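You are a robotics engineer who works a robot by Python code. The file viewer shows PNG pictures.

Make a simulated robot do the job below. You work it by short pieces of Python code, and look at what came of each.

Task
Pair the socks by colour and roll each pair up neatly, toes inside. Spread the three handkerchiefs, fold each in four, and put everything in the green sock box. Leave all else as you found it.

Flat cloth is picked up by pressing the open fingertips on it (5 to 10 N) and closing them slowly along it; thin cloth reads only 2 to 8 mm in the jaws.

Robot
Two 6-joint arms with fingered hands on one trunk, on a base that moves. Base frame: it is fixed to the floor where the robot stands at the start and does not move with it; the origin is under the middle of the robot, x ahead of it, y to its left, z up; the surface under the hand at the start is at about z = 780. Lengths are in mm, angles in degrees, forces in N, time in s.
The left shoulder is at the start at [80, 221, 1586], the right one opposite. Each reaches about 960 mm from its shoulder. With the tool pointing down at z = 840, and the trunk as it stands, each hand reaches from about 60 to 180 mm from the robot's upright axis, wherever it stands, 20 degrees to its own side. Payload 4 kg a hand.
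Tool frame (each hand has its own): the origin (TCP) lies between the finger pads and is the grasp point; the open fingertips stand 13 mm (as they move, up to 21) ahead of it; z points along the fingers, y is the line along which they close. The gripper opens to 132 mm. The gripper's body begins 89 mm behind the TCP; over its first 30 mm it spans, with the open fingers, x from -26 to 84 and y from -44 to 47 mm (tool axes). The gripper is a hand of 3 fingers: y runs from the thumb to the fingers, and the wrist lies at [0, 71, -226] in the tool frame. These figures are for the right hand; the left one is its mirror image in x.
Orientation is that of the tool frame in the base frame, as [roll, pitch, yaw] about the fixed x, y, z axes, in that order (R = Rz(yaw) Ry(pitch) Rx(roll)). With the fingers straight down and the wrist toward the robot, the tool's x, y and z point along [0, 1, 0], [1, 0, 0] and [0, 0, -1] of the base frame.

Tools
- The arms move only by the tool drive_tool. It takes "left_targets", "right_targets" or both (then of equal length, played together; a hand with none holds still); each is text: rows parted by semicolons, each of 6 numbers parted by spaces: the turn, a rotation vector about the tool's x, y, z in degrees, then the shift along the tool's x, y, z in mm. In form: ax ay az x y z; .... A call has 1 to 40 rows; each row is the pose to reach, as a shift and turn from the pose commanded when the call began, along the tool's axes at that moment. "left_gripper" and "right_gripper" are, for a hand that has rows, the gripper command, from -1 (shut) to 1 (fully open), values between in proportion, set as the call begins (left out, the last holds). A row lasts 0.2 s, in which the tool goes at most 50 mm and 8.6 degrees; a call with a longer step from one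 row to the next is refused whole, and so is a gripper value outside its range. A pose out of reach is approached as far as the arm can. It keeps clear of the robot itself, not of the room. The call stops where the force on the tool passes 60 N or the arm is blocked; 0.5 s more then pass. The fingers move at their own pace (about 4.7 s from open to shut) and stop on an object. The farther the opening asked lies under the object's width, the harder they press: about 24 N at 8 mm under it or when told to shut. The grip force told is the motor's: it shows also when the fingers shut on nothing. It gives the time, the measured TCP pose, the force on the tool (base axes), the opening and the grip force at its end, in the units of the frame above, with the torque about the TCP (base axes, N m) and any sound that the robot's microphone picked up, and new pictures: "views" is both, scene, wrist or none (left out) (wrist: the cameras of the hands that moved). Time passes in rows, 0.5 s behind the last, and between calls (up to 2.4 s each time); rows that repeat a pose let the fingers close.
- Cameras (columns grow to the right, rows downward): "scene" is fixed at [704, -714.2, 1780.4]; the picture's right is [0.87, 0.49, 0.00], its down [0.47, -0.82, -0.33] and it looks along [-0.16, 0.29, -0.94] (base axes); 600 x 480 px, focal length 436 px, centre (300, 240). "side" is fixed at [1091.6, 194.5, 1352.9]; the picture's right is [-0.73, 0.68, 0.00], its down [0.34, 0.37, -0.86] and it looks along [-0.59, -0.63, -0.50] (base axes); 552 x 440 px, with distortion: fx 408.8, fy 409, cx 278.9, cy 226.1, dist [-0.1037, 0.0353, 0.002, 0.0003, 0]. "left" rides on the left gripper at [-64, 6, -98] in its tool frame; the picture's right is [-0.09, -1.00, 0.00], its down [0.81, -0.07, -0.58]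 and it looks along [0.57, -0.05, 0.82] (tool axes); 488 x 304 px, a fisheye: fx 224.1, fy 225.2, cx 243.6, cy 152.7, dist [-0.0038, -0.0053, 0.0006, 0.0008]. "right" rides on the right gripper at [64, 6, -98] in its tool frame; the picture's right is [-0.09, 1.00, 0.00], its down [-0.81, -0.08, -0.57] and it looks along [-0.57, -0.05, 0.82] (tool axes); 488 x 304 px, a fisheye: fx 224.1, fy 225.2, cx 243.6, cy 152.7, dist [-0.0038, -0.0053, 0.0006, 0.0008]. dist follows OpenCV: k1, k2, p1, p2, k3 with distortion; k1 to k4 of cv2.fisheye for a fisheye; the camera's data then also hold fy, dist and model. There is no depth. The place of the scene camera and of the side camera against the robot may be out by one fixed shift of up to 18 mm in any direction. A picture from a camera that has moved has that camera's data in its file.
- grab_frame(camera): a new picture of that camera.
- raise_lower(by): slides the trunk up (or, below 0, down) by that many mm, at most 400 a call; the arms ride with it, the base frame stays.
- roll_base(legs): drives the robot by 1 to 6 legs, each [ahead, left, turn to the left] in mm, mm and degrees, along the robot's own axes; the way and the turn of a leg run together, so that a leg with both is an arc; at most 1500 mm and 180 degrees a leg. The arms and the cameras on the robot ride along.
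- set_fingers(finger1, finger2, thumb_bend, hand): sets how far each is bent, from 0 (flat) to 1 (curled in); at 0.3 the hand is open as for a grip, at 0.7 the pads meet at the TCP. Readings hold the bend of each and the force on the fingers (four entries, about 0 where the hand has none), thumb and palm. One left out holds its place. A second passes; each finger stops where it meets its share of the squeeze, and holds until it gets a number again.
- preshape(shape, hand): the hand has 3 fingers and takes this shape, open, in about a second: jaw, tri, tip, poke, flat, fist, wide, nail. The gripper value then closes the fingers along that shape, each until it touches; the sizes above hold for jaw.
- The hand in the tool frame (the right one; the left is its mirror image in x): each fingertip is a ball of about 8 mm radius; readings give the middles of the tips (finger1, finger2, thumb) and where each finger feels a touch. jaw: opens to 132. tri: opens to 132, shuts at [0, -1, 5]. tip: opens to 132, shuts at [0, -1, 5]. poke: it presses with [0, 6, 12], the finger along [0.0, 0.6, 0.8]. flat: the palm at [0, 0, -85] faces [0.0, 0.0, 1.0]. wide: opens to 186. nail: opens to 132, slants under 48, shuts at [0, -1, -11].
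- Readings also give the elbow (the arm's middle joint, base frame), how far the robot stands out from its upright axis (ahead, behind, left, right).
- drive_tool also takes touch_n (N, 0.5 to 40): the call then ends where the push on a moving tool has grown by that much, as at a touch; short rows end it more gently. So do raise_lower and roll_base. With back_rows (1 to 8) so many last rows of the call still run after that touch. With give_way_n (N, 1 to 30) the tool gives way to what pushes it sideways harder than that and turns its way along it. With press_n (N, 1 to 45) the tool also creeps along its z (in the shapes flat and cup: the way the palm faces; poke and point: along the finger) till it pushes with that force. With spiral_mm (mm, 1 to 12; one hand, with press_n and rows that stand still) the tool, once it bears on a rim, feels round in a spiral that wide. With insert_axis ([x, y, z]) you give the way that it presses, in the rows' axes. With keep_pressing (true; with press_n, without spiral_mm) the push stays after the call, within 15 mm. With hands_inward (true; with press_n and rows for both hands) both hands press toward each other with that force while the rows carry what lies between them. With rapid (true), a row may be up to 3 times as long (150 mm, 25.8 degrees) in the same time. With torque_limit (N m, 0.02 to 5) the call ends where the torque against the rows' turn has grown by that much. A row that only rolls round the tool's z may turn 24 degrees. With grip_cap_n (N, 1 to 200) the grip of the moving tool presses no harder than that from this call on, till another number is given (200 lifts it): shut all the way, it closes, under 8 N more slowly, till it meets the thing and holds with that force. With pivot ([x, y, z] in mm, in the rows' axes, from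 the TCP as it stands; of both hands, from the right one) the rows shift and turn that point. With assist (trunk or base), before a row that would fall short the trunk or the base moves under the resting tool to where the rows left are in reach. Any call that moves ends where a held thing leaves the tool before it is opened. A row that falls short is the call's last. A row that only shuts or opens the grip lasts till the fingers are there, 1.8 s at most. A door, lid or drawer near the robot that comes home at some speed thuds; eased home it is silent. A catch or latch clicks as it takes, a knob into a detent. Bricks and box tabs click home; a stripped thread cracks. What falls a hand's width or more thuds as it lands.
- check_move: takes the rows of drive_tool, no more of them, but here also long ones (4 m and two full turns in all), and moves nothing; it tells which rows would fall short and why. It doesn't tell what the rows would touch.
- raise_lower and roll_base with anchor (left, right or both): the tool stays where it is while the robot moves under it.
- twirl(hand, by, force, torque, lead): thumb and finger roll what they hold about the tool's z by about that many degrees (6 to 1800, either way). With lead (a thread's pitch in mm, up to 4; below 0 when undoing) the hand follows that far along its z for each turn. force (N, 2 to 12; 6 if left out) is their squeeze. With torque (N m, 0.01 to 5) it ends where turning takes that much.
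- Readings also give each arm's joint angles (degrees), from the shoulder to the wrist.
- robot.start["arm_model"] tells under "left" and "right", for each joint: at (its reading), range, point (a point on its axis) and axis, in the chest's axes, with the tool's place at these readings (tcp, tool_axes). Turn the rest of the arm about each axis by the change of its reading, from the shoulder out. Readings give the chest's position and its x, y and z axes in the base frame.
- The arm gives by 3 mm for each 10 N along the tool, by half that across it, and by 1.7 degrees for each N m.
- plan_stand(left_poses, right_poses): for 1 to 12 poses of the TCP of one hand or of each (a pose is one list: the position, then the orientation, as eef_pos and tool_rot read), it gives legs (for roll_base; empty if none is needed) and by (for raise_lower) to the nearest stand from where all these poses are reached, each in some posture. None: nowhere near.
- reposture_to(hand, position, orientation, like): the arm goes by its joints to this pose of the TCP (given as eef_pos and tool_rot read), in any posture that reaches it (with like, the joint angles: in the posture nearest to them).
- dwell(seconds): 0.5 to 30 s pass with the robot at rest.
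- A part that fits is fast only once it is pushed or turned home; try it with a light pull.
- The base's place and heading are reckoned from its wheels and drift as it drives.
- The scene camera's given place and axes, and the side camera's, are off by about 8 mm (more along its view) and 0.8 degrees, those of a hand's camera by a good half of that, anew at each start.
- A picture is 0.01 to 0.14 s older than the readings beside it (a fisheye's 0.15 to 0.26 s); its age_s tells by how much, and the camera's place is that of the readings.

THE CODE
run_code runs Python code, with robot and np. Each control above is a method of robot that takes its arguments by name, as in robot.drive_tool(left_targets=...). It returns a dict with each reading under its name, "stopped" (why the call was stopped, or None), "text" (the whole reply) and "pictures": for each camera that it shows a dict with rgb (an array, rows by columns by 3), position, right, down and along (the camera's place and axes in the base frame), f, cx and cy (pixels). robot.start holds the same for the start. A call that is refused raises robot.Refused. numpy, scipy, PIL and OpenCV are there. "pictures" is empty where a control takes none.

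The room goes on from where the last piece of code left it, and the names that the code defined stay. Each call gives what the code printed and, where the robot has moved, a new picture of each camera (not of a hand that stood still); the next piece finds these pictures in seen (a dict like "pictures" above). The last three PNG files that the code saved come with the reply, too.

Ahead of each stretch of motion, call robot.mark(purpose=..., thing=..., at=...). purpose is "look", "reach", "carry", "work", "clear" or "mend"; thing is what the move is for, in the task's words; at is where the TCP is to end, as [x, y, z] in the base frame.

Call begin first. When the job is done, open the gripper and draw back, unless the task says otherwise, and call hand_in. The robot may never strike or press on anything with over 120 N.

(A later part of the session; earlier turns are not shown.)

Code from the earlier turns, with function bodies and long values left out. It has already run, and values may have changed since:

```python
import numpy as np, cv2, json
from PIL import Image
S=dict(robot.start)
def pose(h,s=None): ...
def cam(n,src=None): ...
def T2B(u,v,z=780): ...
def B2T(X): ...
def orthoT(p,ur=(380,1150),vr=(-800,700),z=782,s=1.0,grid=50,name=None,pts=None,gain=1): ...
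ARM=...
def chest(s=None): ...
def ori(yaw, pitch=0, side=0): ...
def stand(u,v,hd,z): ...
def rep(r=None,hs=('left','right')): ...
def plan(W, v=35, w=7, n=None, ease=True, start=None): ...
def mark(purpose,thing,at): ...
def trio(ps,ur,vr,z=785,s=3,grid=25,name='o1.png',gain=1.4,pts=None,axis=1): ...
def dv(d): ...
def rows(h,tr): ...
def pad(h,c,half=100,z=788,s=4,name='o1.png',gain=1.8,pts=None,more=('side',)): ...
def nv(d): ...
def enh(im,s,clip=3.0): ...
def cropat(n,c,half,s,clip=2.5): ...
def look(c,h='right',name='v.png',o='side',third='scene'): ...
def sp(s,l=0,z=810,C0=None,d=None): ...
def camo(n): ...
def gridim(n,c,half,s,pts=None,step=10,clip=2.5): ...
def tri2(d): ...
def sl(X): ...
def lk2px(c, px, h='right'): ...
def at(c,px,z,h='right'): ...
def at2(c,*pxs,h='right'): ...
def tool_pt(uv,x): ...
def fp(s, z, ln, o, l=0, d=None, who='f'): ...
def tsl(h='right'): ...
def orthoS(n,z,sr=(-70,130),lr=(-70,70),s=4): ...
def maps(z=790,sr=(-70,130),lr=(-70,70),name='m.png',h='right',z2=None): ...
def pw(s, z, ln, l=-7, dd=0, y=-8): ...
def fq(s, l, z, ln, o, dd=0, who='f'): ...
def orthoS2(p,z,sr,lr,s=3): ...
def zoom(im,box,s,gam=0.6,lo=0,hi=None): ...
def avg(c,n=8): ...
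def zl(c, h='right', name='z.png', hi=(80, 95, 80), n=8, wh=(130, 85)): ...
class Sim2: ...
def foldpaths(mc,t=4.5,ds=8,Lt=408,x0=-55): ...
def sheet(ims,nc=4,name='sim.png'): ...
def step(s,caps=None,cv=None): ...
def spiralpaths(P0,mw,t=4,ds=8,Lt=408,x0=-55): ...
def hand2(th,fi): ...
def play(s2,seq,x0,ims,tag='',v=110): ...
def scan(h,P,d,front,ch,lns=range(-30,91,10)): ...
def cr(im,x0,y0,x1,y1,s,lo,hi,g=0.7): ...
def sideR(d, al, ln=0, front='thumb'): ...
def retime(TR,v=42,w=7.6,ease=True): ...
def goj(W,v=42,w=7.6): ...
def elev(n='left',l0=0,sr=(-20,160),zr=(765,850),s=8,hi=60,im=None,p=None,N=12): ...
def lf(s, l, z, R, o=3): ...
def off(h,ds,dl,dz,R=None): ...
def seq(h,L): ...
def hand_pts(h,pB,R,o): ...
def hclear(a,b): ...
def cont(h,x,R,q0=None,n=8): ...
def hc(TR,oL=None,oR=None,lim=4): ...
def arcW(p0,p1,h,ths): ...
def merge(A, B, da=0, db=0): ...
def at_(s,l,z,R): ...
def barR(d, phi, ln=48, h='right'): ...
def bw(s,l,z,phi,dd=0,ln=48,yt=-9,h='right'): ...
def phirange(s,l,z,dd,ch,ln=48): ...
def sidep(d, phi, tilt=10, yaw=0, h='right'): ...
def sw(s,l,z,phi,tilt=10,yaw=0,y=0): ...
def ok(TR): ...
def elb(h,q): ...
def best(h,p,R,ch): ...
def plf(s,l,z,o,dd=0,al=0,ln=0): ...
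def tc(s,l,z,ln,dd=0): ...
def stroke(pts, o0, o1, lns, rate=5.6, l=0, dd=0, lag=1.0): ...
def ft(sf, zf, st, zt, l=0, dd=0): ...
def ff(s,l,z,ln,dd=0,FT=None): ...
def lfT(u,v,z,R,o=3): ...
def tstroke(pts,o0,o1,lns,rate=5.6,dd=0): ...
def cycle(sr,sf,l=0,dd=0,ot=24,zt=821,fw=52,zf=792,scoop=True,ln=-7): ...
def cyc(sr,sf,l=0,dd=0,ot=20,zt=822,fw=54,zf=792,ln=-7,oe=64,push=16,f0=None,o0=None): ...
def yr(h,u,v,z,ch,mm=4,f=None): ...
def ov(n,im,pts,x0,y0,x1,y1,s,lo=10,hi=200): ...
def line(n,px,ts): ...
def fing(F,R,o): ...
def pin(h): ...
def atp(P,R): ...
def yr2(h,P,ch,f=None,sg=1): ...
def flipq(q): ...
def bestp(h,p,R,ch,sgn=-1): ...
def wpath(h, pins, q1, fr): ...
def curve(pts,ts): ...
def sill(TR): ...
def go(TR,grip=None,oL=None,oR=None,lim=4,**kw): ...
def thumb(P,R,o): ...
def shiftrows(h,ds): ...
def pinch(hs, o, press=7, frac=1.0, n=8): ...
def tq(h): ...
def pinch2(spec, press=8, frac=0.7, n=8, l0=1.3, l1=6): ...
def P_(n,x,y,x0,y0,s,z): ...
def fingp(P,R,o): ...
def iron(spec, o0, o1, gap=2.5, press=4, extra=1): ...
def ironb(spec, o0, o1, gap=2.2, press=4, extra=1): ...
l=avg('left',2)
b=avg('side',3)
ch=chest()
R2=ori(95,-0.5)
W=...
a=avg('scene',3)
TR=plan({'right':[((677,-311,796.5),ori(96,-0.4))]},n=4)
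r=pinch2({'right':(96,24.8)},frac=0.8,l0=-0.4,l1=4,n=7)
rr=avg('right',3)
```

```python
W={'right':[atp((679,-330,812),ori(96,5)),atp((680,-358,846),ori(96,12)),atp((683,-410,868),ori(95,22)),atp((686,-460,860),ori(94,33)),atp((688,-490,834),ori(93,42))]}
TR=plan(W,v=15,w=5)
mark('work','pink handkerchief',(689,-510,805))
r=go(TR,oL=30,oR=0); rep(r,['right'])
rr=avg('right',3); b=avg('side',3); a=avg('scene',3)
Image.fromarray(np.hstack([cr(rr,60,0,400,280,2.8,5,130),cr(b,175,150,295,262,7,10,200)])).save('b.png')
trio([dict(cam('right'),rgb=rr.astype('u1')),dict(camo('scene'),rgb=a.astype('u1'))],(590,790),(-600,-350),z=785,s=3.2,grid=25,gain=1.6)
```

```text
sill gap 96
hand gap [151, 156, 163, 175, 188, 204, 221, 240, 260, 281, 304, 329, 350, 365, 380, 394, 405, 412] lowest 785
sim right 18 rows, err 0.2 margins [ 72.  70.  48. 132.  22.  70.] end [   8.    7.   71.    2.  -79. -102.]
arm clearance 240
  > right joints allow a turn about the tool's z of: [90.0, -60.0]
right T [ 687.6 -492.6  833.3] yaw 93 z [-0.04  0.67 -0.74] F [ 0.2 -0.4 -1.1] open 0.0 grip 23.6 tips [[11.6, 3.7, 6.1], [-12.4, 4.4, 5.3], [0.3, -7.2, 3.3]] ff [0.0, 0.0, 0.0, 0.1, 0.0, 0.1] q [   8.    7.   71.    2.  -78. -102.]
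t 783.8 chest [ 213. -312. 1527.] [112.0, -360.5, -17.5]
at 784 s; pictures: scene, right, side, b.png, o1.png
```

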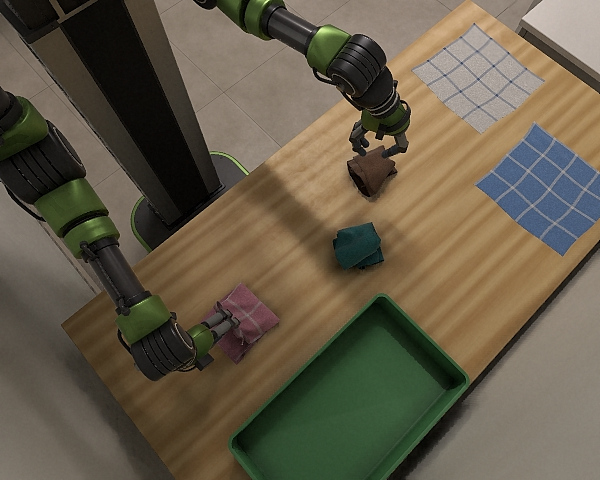

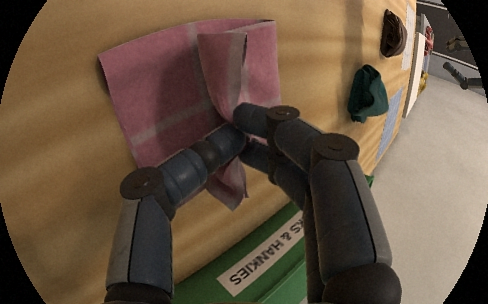

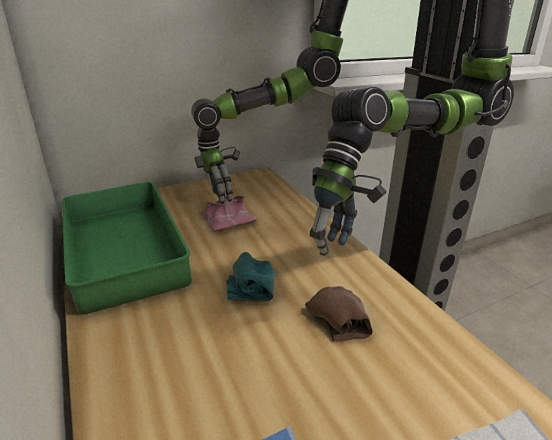

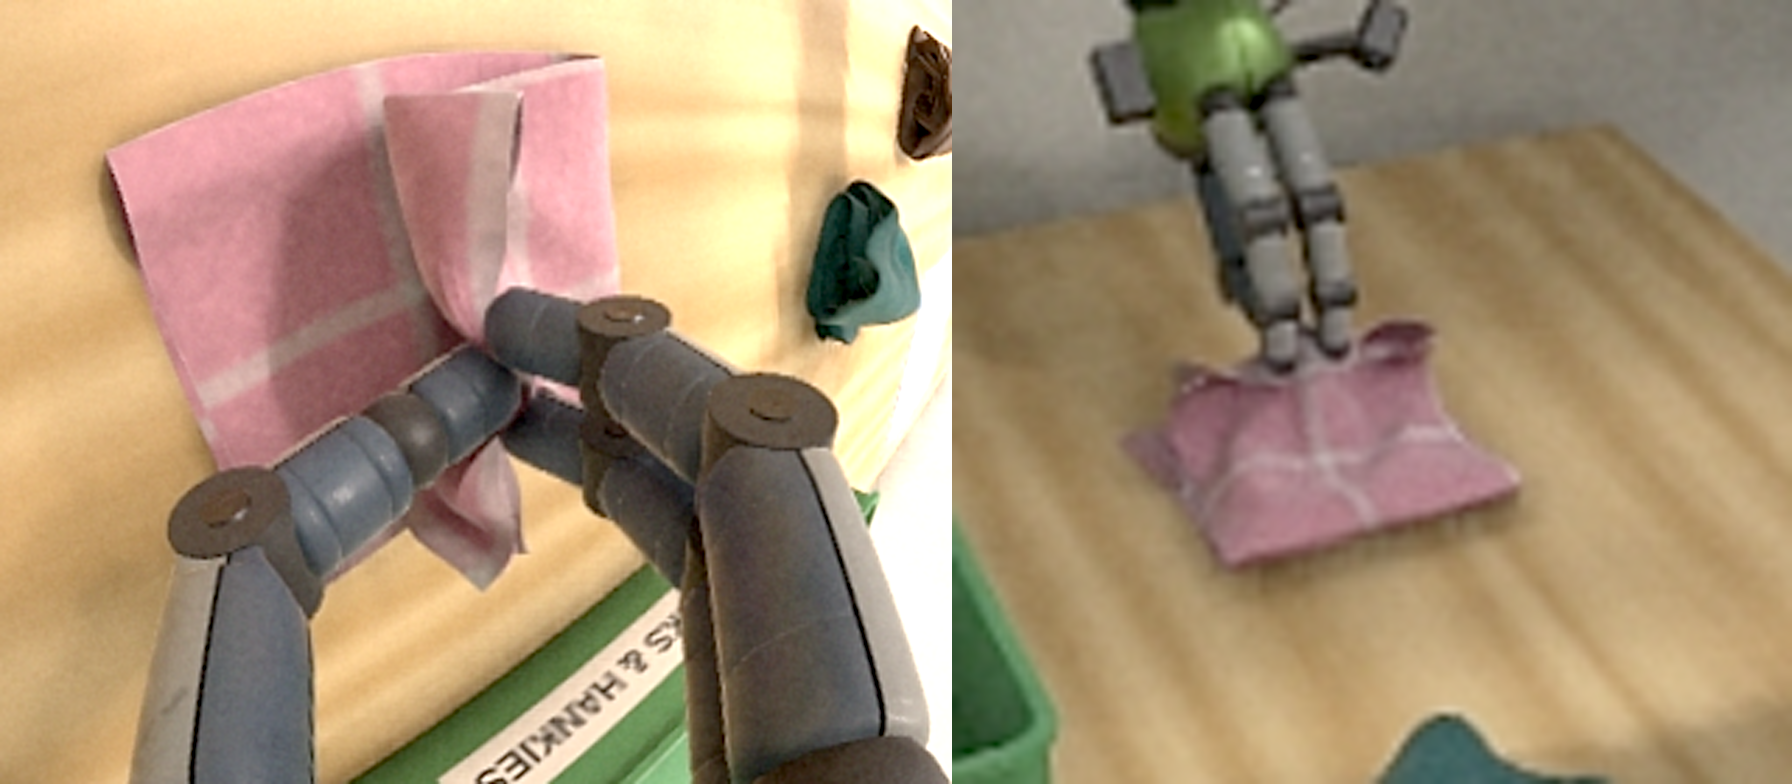

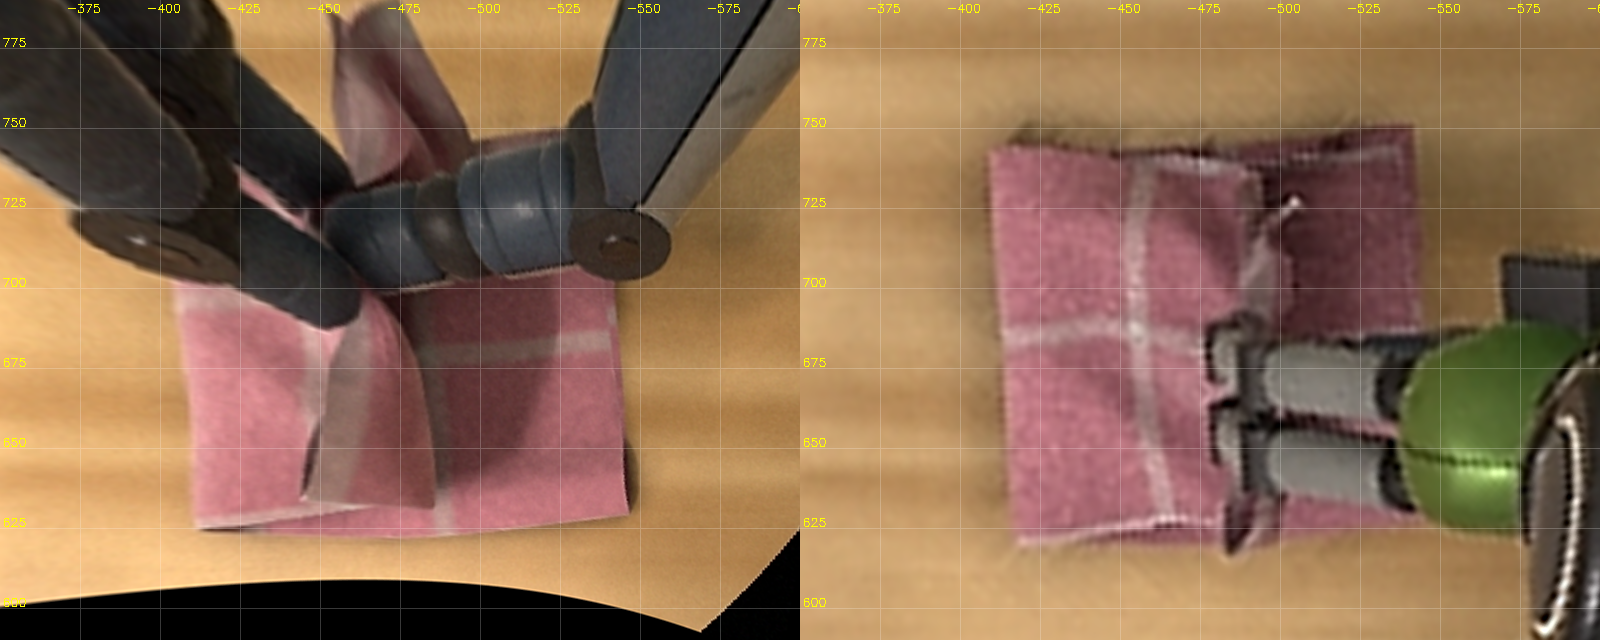

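```python
pS=camo('scene'); pD=camo('side'); pR=cam('right')
trio([dict(pS,rgb=avg('scene')),dict(pD,rgb=avg('side'))],(560,820),(-600,-340),z=783,s=3,grid=25,name='o1.png')
Image.fromarray(cr(avg('right'),0,0,488,304,2,0,255,0.9)).save('o2.png')
Image.fromarray(np.concatenate([cr(avg('scene'),0,0,600,440,1.6,0,255,0.9),cr(avg('side'),0,0,552,440,1.6,0,255,0.9)],1)).save('o3.png')
print(B2T(pose('right')[0]),S['right_opening'])
```

```text
[ 687.55336182 -492.60098929  833.3       ] 0.0
at 784 s; pictures: o1.png, o2.png, o3.png
```

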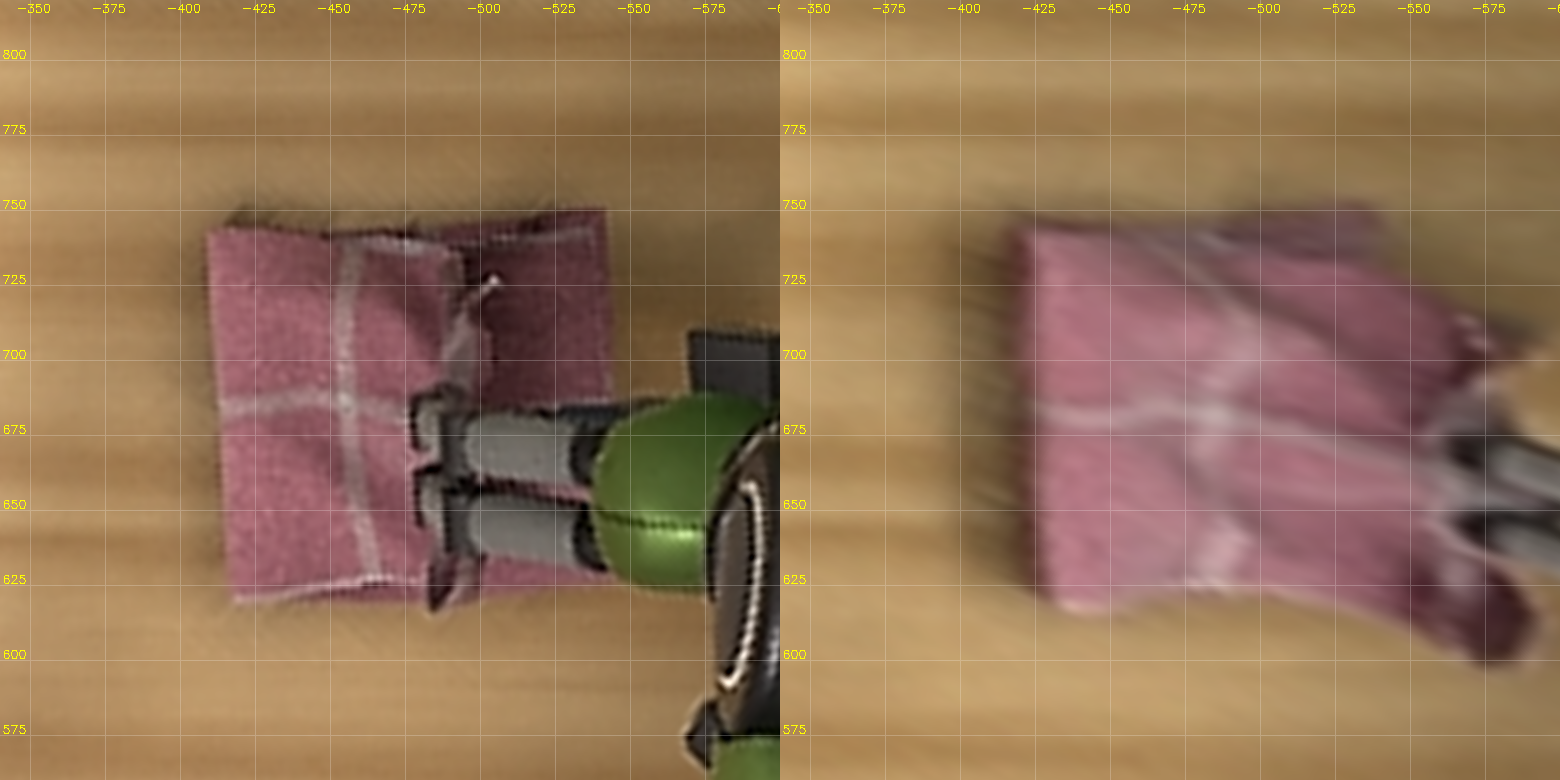

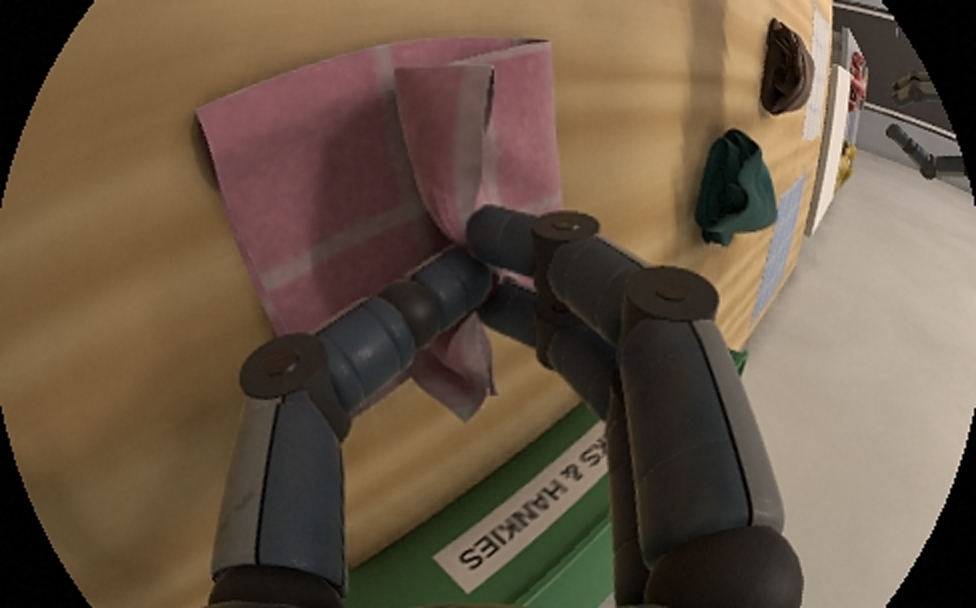

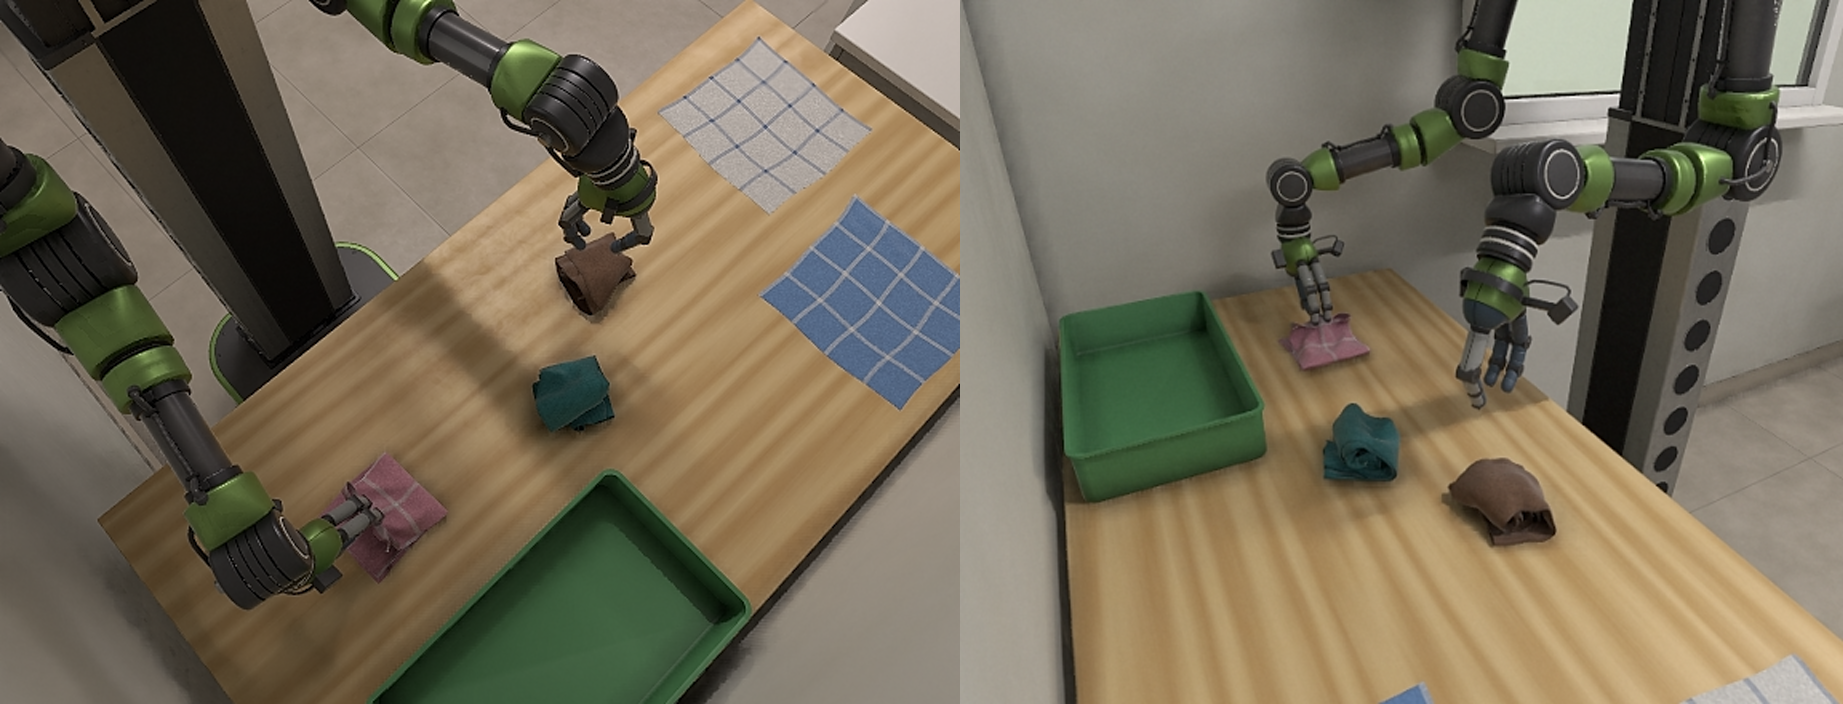

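```python
mark('work','pink handkerchief: fold it in four',(689,-514,806))
W={'right':[atp((688.5,-503,820),ori(93,43)),atp((689,-513,804),ori(93,45))]}
TR=plan(W,v=9,w=4)
r=go(TR); rep(r,('right',))
pS=camo('scene'); pD=camo('side'); pR=cam('right')
trio([dict(pS,rgb=avg('scene')),dict(pD,rgb=avg('side'))],(560,820),(-600,-340),z=785,s=3,grid=25,name='o1.png')
Image.fromarray(cr(avg('right'),0,0,488,304,2,0,255,0.8)).save('o2.png')
```

```text
sill gap 106
hand gap [415, 422, 429, 435, 441, 443] lowest 788
sim right 6 rows, err 0.2 margins [ 94.  73.  58. 159.  37.  64.] end [  13.   11.   60.    5.  -72. -108.]
arm clearance 442
  > right joints allow a turn about the tool's z of: [60.0, -50.0]
right T [ 689.  -516.4  807.5] yaw 93 z [-0.04  0.71 -0.71] F [ 0.2  0.4 -0.9] open 0.0 grip 24.7 tips [[11.6, 3.7, 6.1], [-12.4, 4.4, 5.3], [0.3, -7.2, 3.3]] ff [0.0, 0.0, 0.1, 0.0, 0.0, 0.0] q [  12.   10.   61.    5.  -72. -108.]
t 785.8 chest [ 213. -312. 1527.] [112.0, -360.5, -17.5]
at 786 s; pictures: scene, right, side, o1.png, o2.png
```

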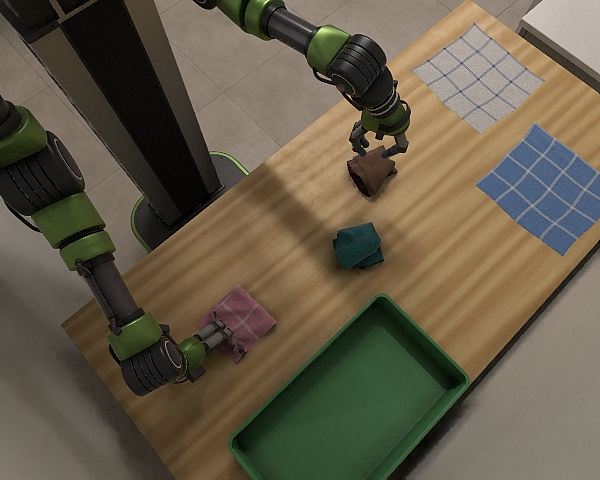

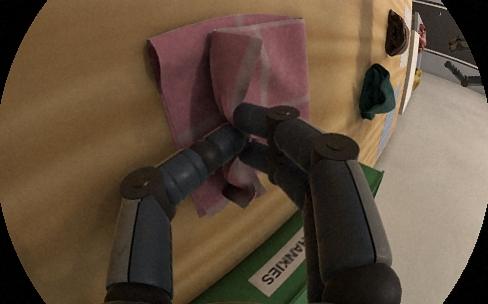

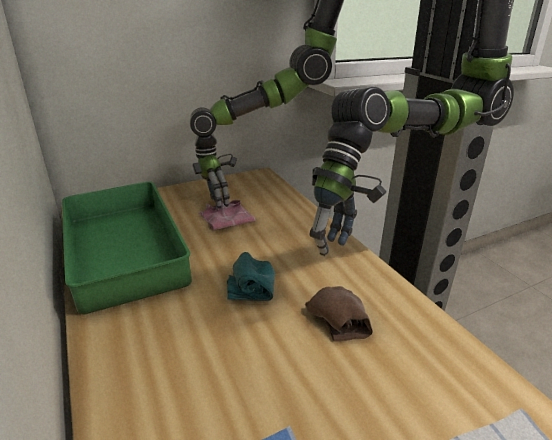

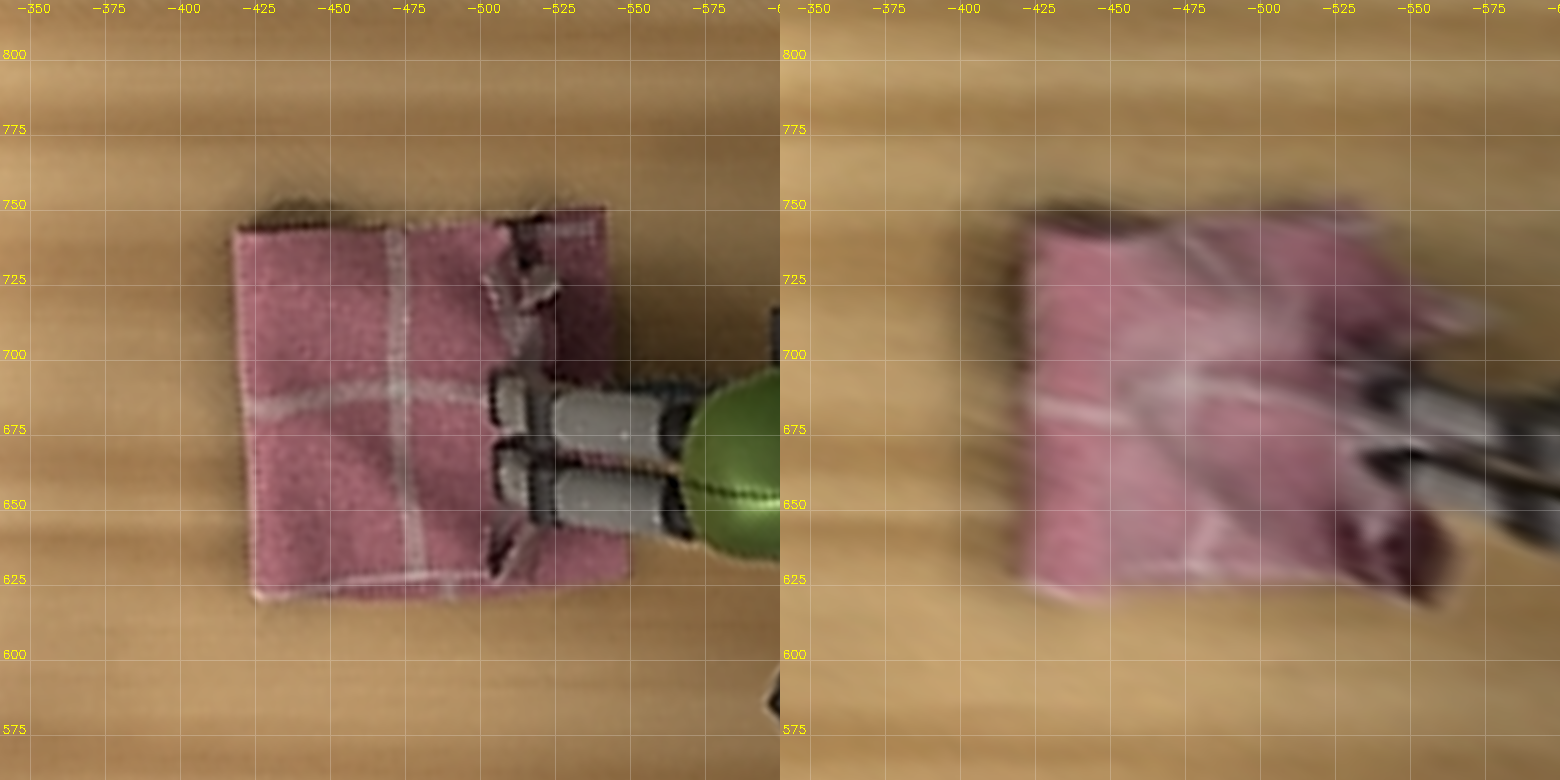

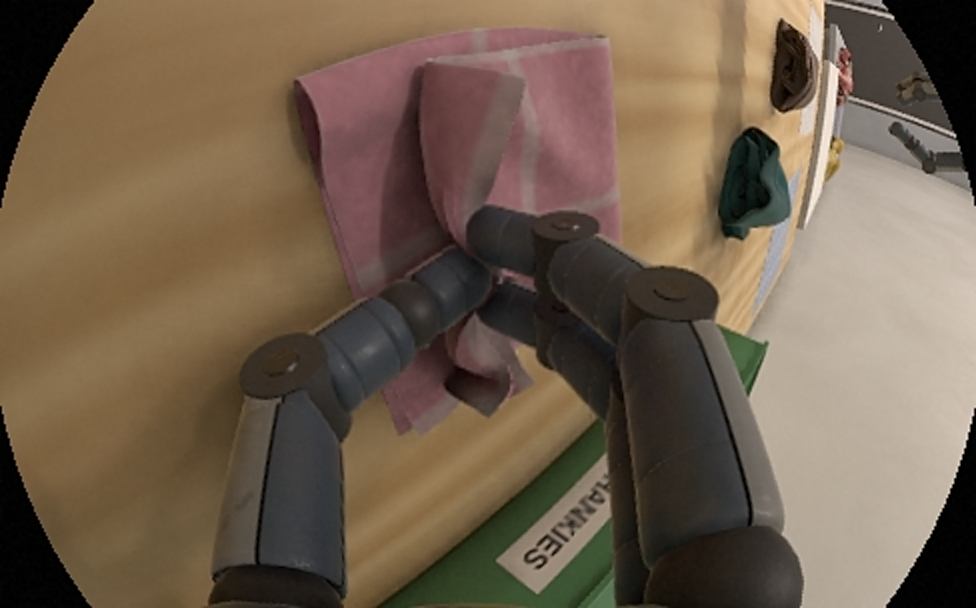

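```python
mark('work','pink handkerchief: lay the hem flat and let go',(689,-585,830))
TR={'right':[]}
spec=[(-512,807,38,3),(-513,808,31,9),(-514,808,24,14),(-515,806,17,20),(-516,803,10,24),(-518,800,3,24),(-523,798.5,-3,24),(-530,798,-5,24),(-538,797.5,-5,24),(-546,797.5,-5,24),(-554,798,-5,24),(-561,802,-5,24),(-566,812,-5,24),(-568,826,-5,24),(-568,836,-5,24)]
for v,z,ln,o in spec:
    R=ori(93,ln); TR['right'].append((T2B(*fingp((689,v,z),R,o)[0]),R))
r=go(TR,grip={'right':24},oR=20); rep(r,('right',))
pS=camo('scene'); pD=camo('side'); pR=cam('right')
trio([dict(pS,rgb=avg('scene')),dict(pD,rgb=avg('side'))],(560,820),(-600,-340),z=785,s=3,grid=25,name='o1.png')
Image.fromarray(cr(avg('right'),0,0,488,304,2,0,255,0.8)).save('o2.png')
```

```text
sill gap 100
hand gap [438, 434, 420, 396, 372, 349, 333, 333, 341, 348, 355, 360, 362, 360, 358] lowest 781
sim right 15 rows, err 0.2 margins [ 96.  70.  62. 118.  30.  69.] end [ -5.   4.  76. -45. -85. -82.]
arm clearance 425
  > right joints allow a turn about the tool's z of: [70.0, -70.0]
right T [ 689.7 -587.4  843.3] yaw 93 z [ 0.   -0.09 -1.  ] F [-0.7  0.4 -0.7] open 24.8 grip 0.2 tips [[12.1, 19.8, 6.4], [-11.5, 21.3, 5.0], [-0.6, -20.9, 4.0]] ff [0.0, 0.0, 0.1, 0.1, 0.1, 0.0] q [ -6.   4.  76. -45. -85. -82.]
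t 789.4 chest [ 213. -311. 1527.] [112.0, -360.5, -17.5]
at 789 s; pictures: scene, right, side, o1.png, o2.png
```

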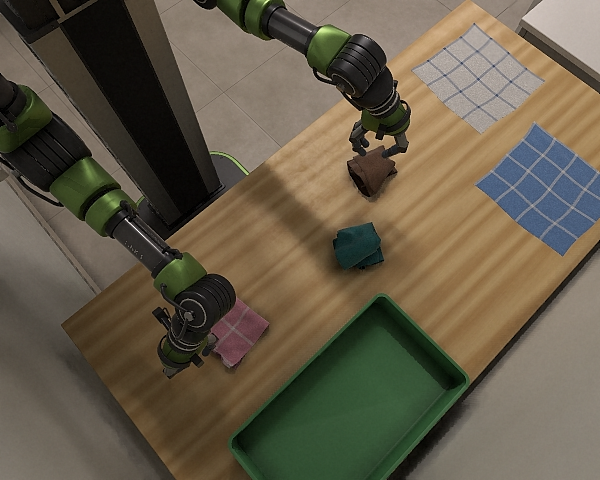

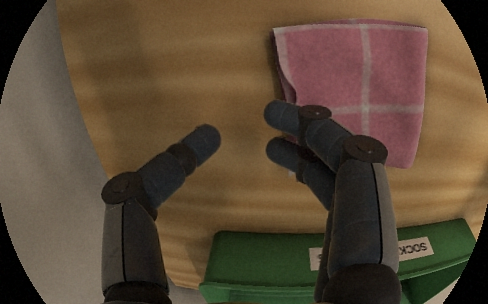

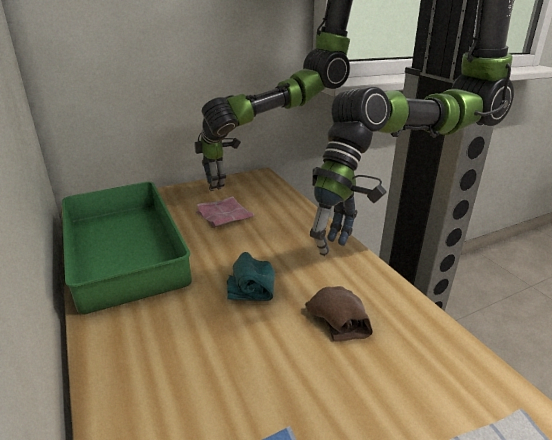

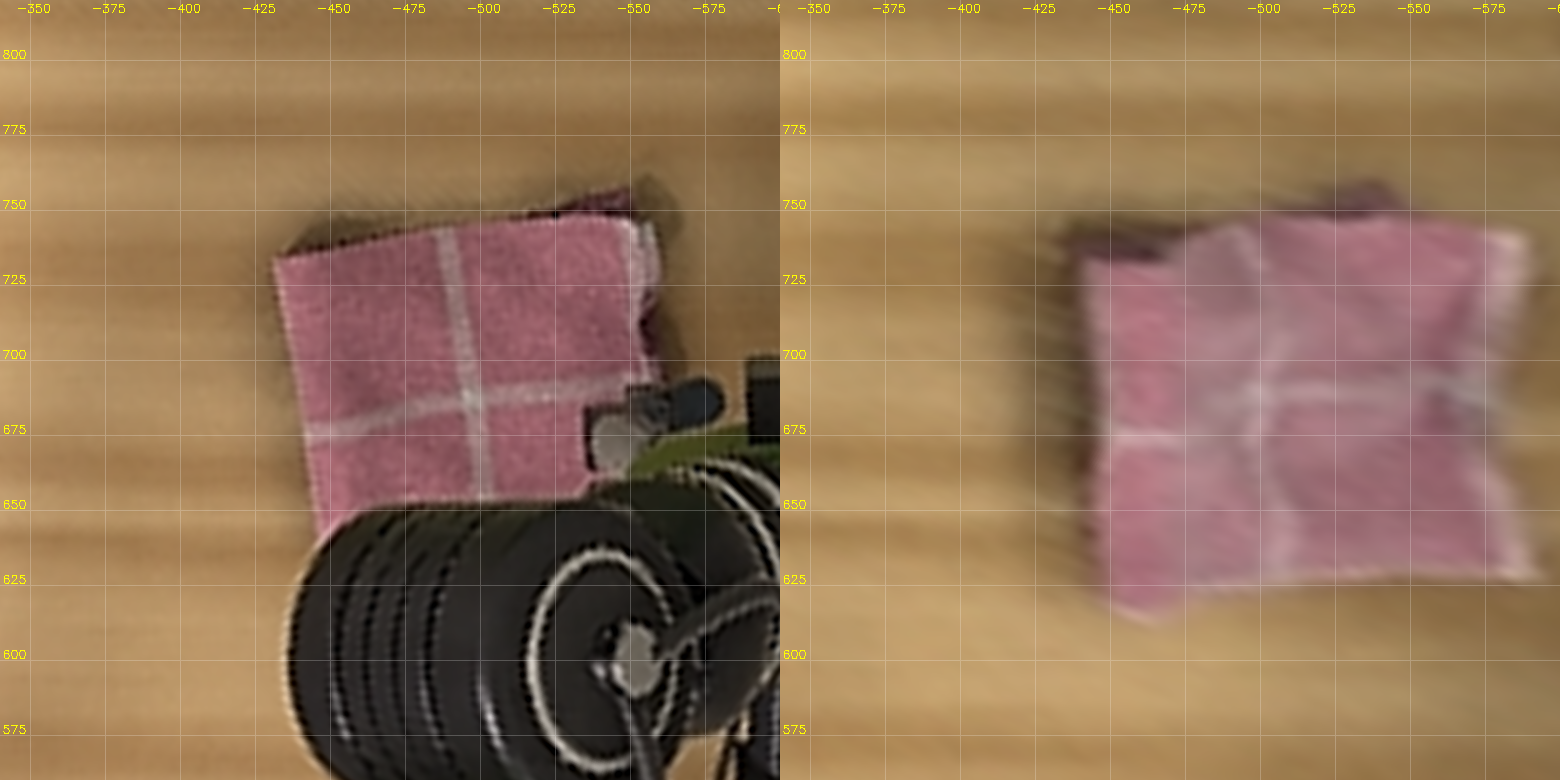

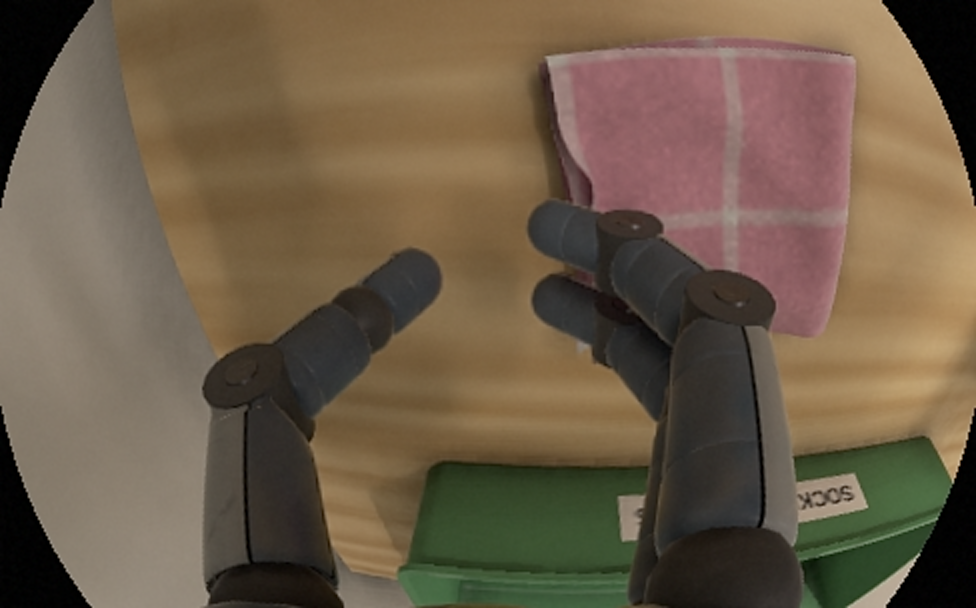

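```python
for h in ARM: print(h,ARM[h]['rng'])
print(S['stands out'],S['trunk travel left (down, up)'])
pS=camo('scene')
im=orthoT(dict(pS,rgb=avg('scene')),ur=(0,1150),vr=(-100,900),z=782,s=1.0,grid=50,gain=1.3); Image.fromarray(im).save('o1.png')
im=orthoT(dict(pS,rgb=avg('scene')),ur=(-500,700),vr=(-600,1300),z=0,s=0.7,grid=100,gain=1.5); Image.fromarray(im).save('o2.png')
Image.fromarray(cr(avg('left'),0,0,488,304,2,0,255,0.8)).save('o3.png')
```

```text
left [[-107.  107.]
 [ -66.  124.]
 [   2.  147.]
 [-164.  164.]
 [-115.  115.]
 [-172.  172.]]
right [[-107.  107.]
 [ -66.  124.]
 [   2.  147.]
 [-164.  164.]
 [-115.  115.]
 [-172.  172.]]
[520.0, 290.0, 360.0, 330.0] [-779.0, 61.0]
at 789 s; pictures: o1.png, o2.png, o3.png
```

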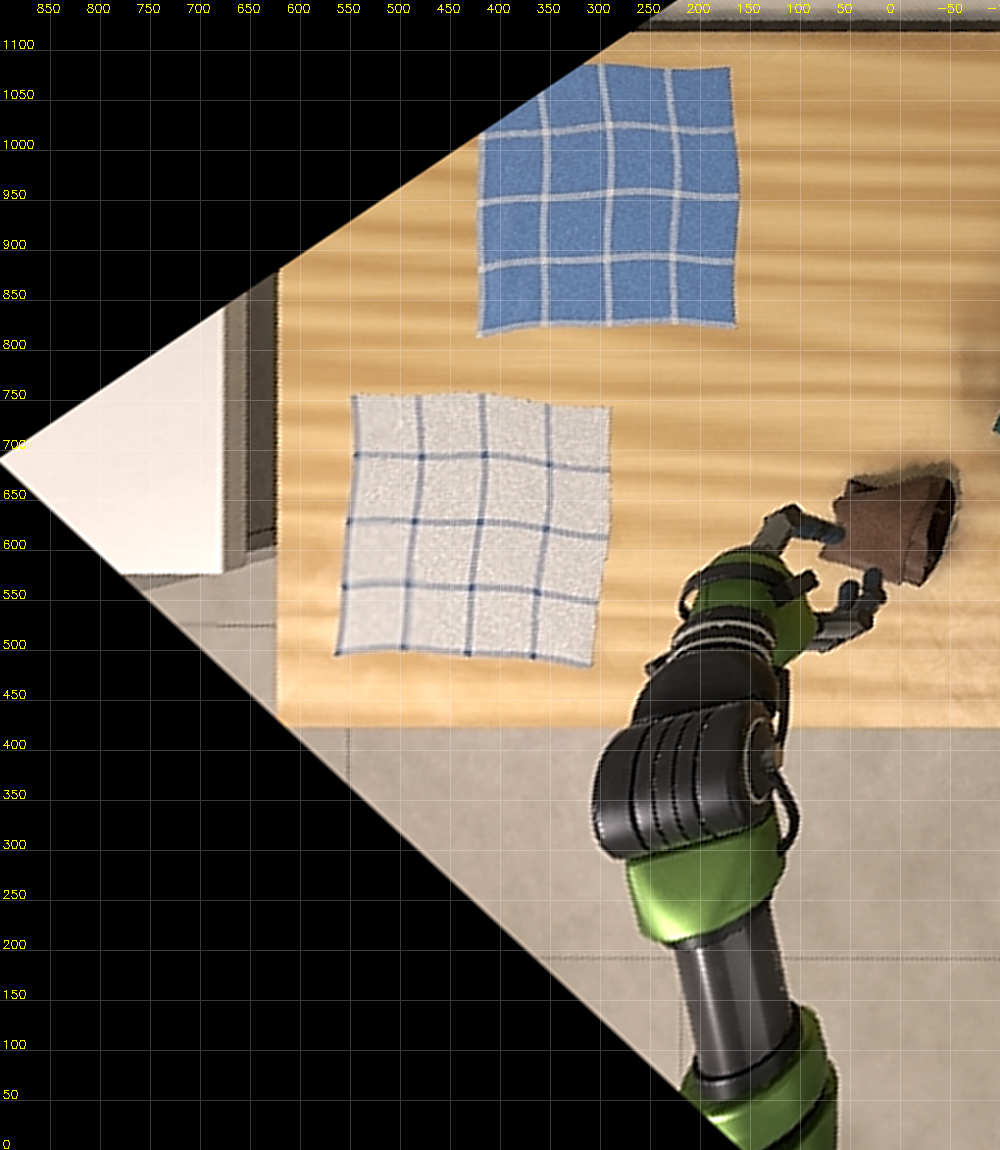

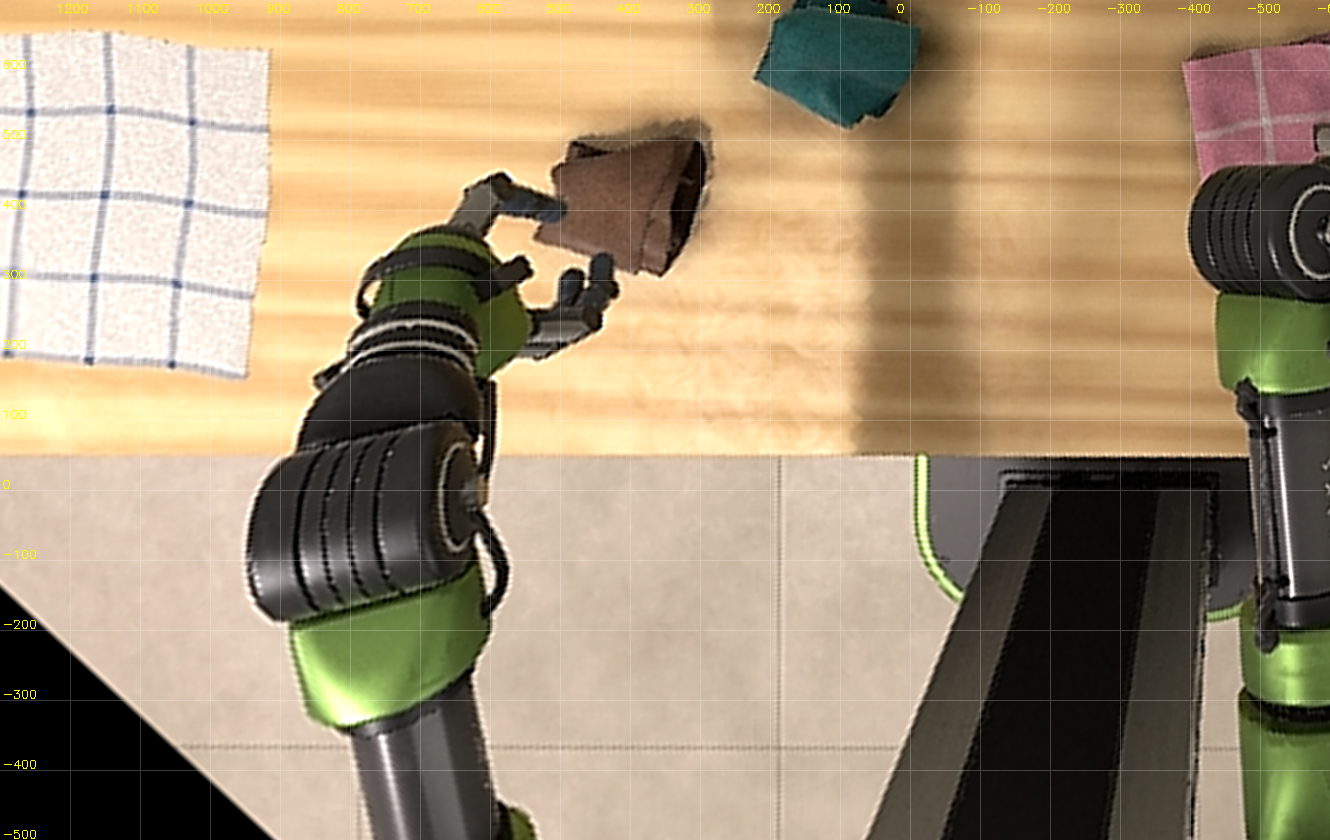

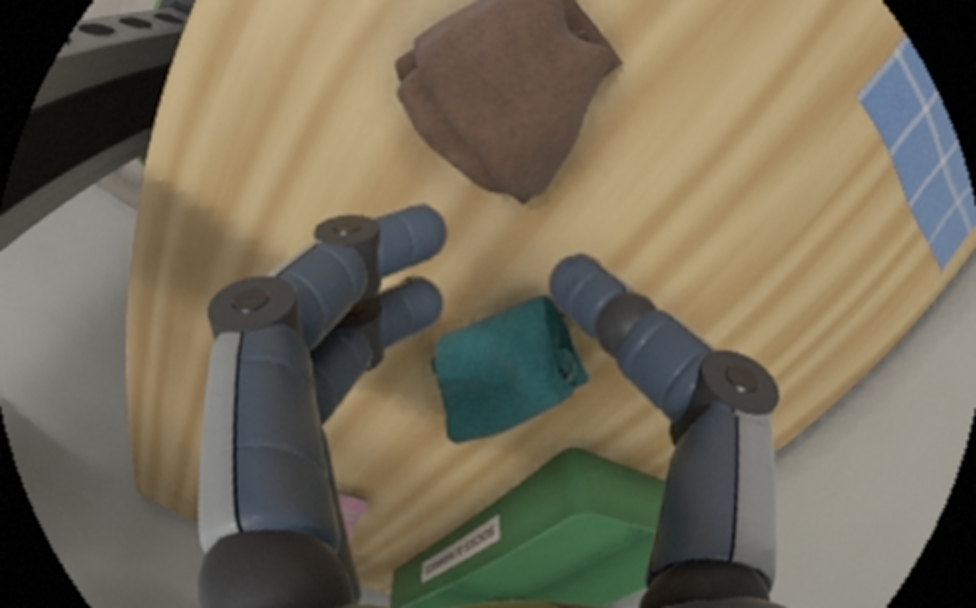

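```python
def seqm(h,poses,ch,q0=None):
    ms=[];qs=[]
    for (x,R) in poses:
        m,q=best(h,T2B(*x),R,ch); ms.append(round(m)); qs.append(q.round() if q is not None else None)
    return ms,qs
def greyseq(h):
    v0,v1,u0,u1=((527,543,742,527) if h=='left' else (311,326,731,514))
    return [((u0,v0,830),ori(-4,0)),((u0,v0,795),ori(-4,0)),atp(((u0+u1)/2,(v0+v1)/2,890),ori(-4,25)),atp((u1,v1,804),ori(-4,40)),((u1-20,v1,800),ori(-4,0)),((u1-60,v1,810),ori(-4,-5))]
f2L=[((558,312,795),ori(-94,0)),atp((560,430,890),ori(-94,25)),atp((562,530,804),ori(-94,45)),((563,590,810),ori(-94,-5))]
for bu in(190,220,250):
  for z in(1527,1480,1440):
    ch=stand(bu,305,0,z)
    print(bu,z,'L',seqm('left',greyseq('left'),ch)[0],'R',seqm('right',greyseq('right'),ch)[0],'f2',seqm('left',f2L,ch)[0])
ch=stand(220,305,0,1480)
for h in('left','right'): print(h,*seqm(h,greyseq(h),ch)[1],sep='\n')
print(*seqm('left',f2L,ch)[1],sep='\n')
```

```text
190 1527 L [6, -224, 7, 6, 0, -5] R [-228, -248, 12, 20, 11, 7] f2 [15, 15, 15, 13]
190 1480 L [-1, 10, 0, 5, -8, -13] R [13, -217, 4, 24, 3, 0] f2 [8, 13, 11, 13]
190 1440 L [-9, -2, -7, 5, -15, -20] R [0, 10, -3, 26, -3, -6] f2 [1, 6, 10, 14]
220 1527 L [6, 5, 8, 3, 0, -5] R [-206, -226, 12, 24, 12, 8] f2 [13, 18, 9, 14]
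220 1480 L [-5, 3, 0, 2, -7, -12] R [5, 14, 4, 29, 4, 2] f2 [5, 13, 7, 15]
220 1440 L [-13, -6, -7, 2, -14, -19] R [-4, 3, -3, 26, -2, -4] f2 [-1, 7, 6, 15]
250 1527 L [2, 11, 8, -1, 1, -4] R [12, -207, 12, 28, 13, 10] f2 [11, 21, 5, 15]
250 1480 L [-8, -1, 1, -2, -6, -11] R [1, 9, 4, 33, 6, 4] f2 [3, 14, 3, 16]
250 1440 L [-15, -9, -6, -3, -13, -17] R [-6, 0, -2, 26, 0, -2] f2 [-3, 7, 2, 16]
left
[  -1.   24.   56.   -3. -120.   -4.]
[  -1.   26.   46.   -2. -112.   -4.]
[   2.  -12.  112.   -2. -115.   -6.]
[  9. -35. 110.  -0. -75. -13.]
[   2.  -14.   97.   -5. -122.   -7.]
[   2.  -17.  100.   -5. -127.   -8.]
right
[ -24.   32.   43.   19. -110.   29.]
[-24.  39.  24.  18. -99.  25.]
[ -39.   -1.  101.   11. -111.   46.]
[-64. -15.  97.   0. -82.  68.]
[ -41.   -3.   86.   29. -111.   49.]
[ -44.   -5.   89.   35. -113.   53.]
[ -48.    2.   80.  -29. -110.  -49.]
[ -14.  -17.  116.  -15. -102.  -83.]
[  23.  -11.   93.    4.  -84. -118.]
[ -6. -17. 100. -45. -86. -83.]
at 789 s; pictures: none, as the robot has not moved
```

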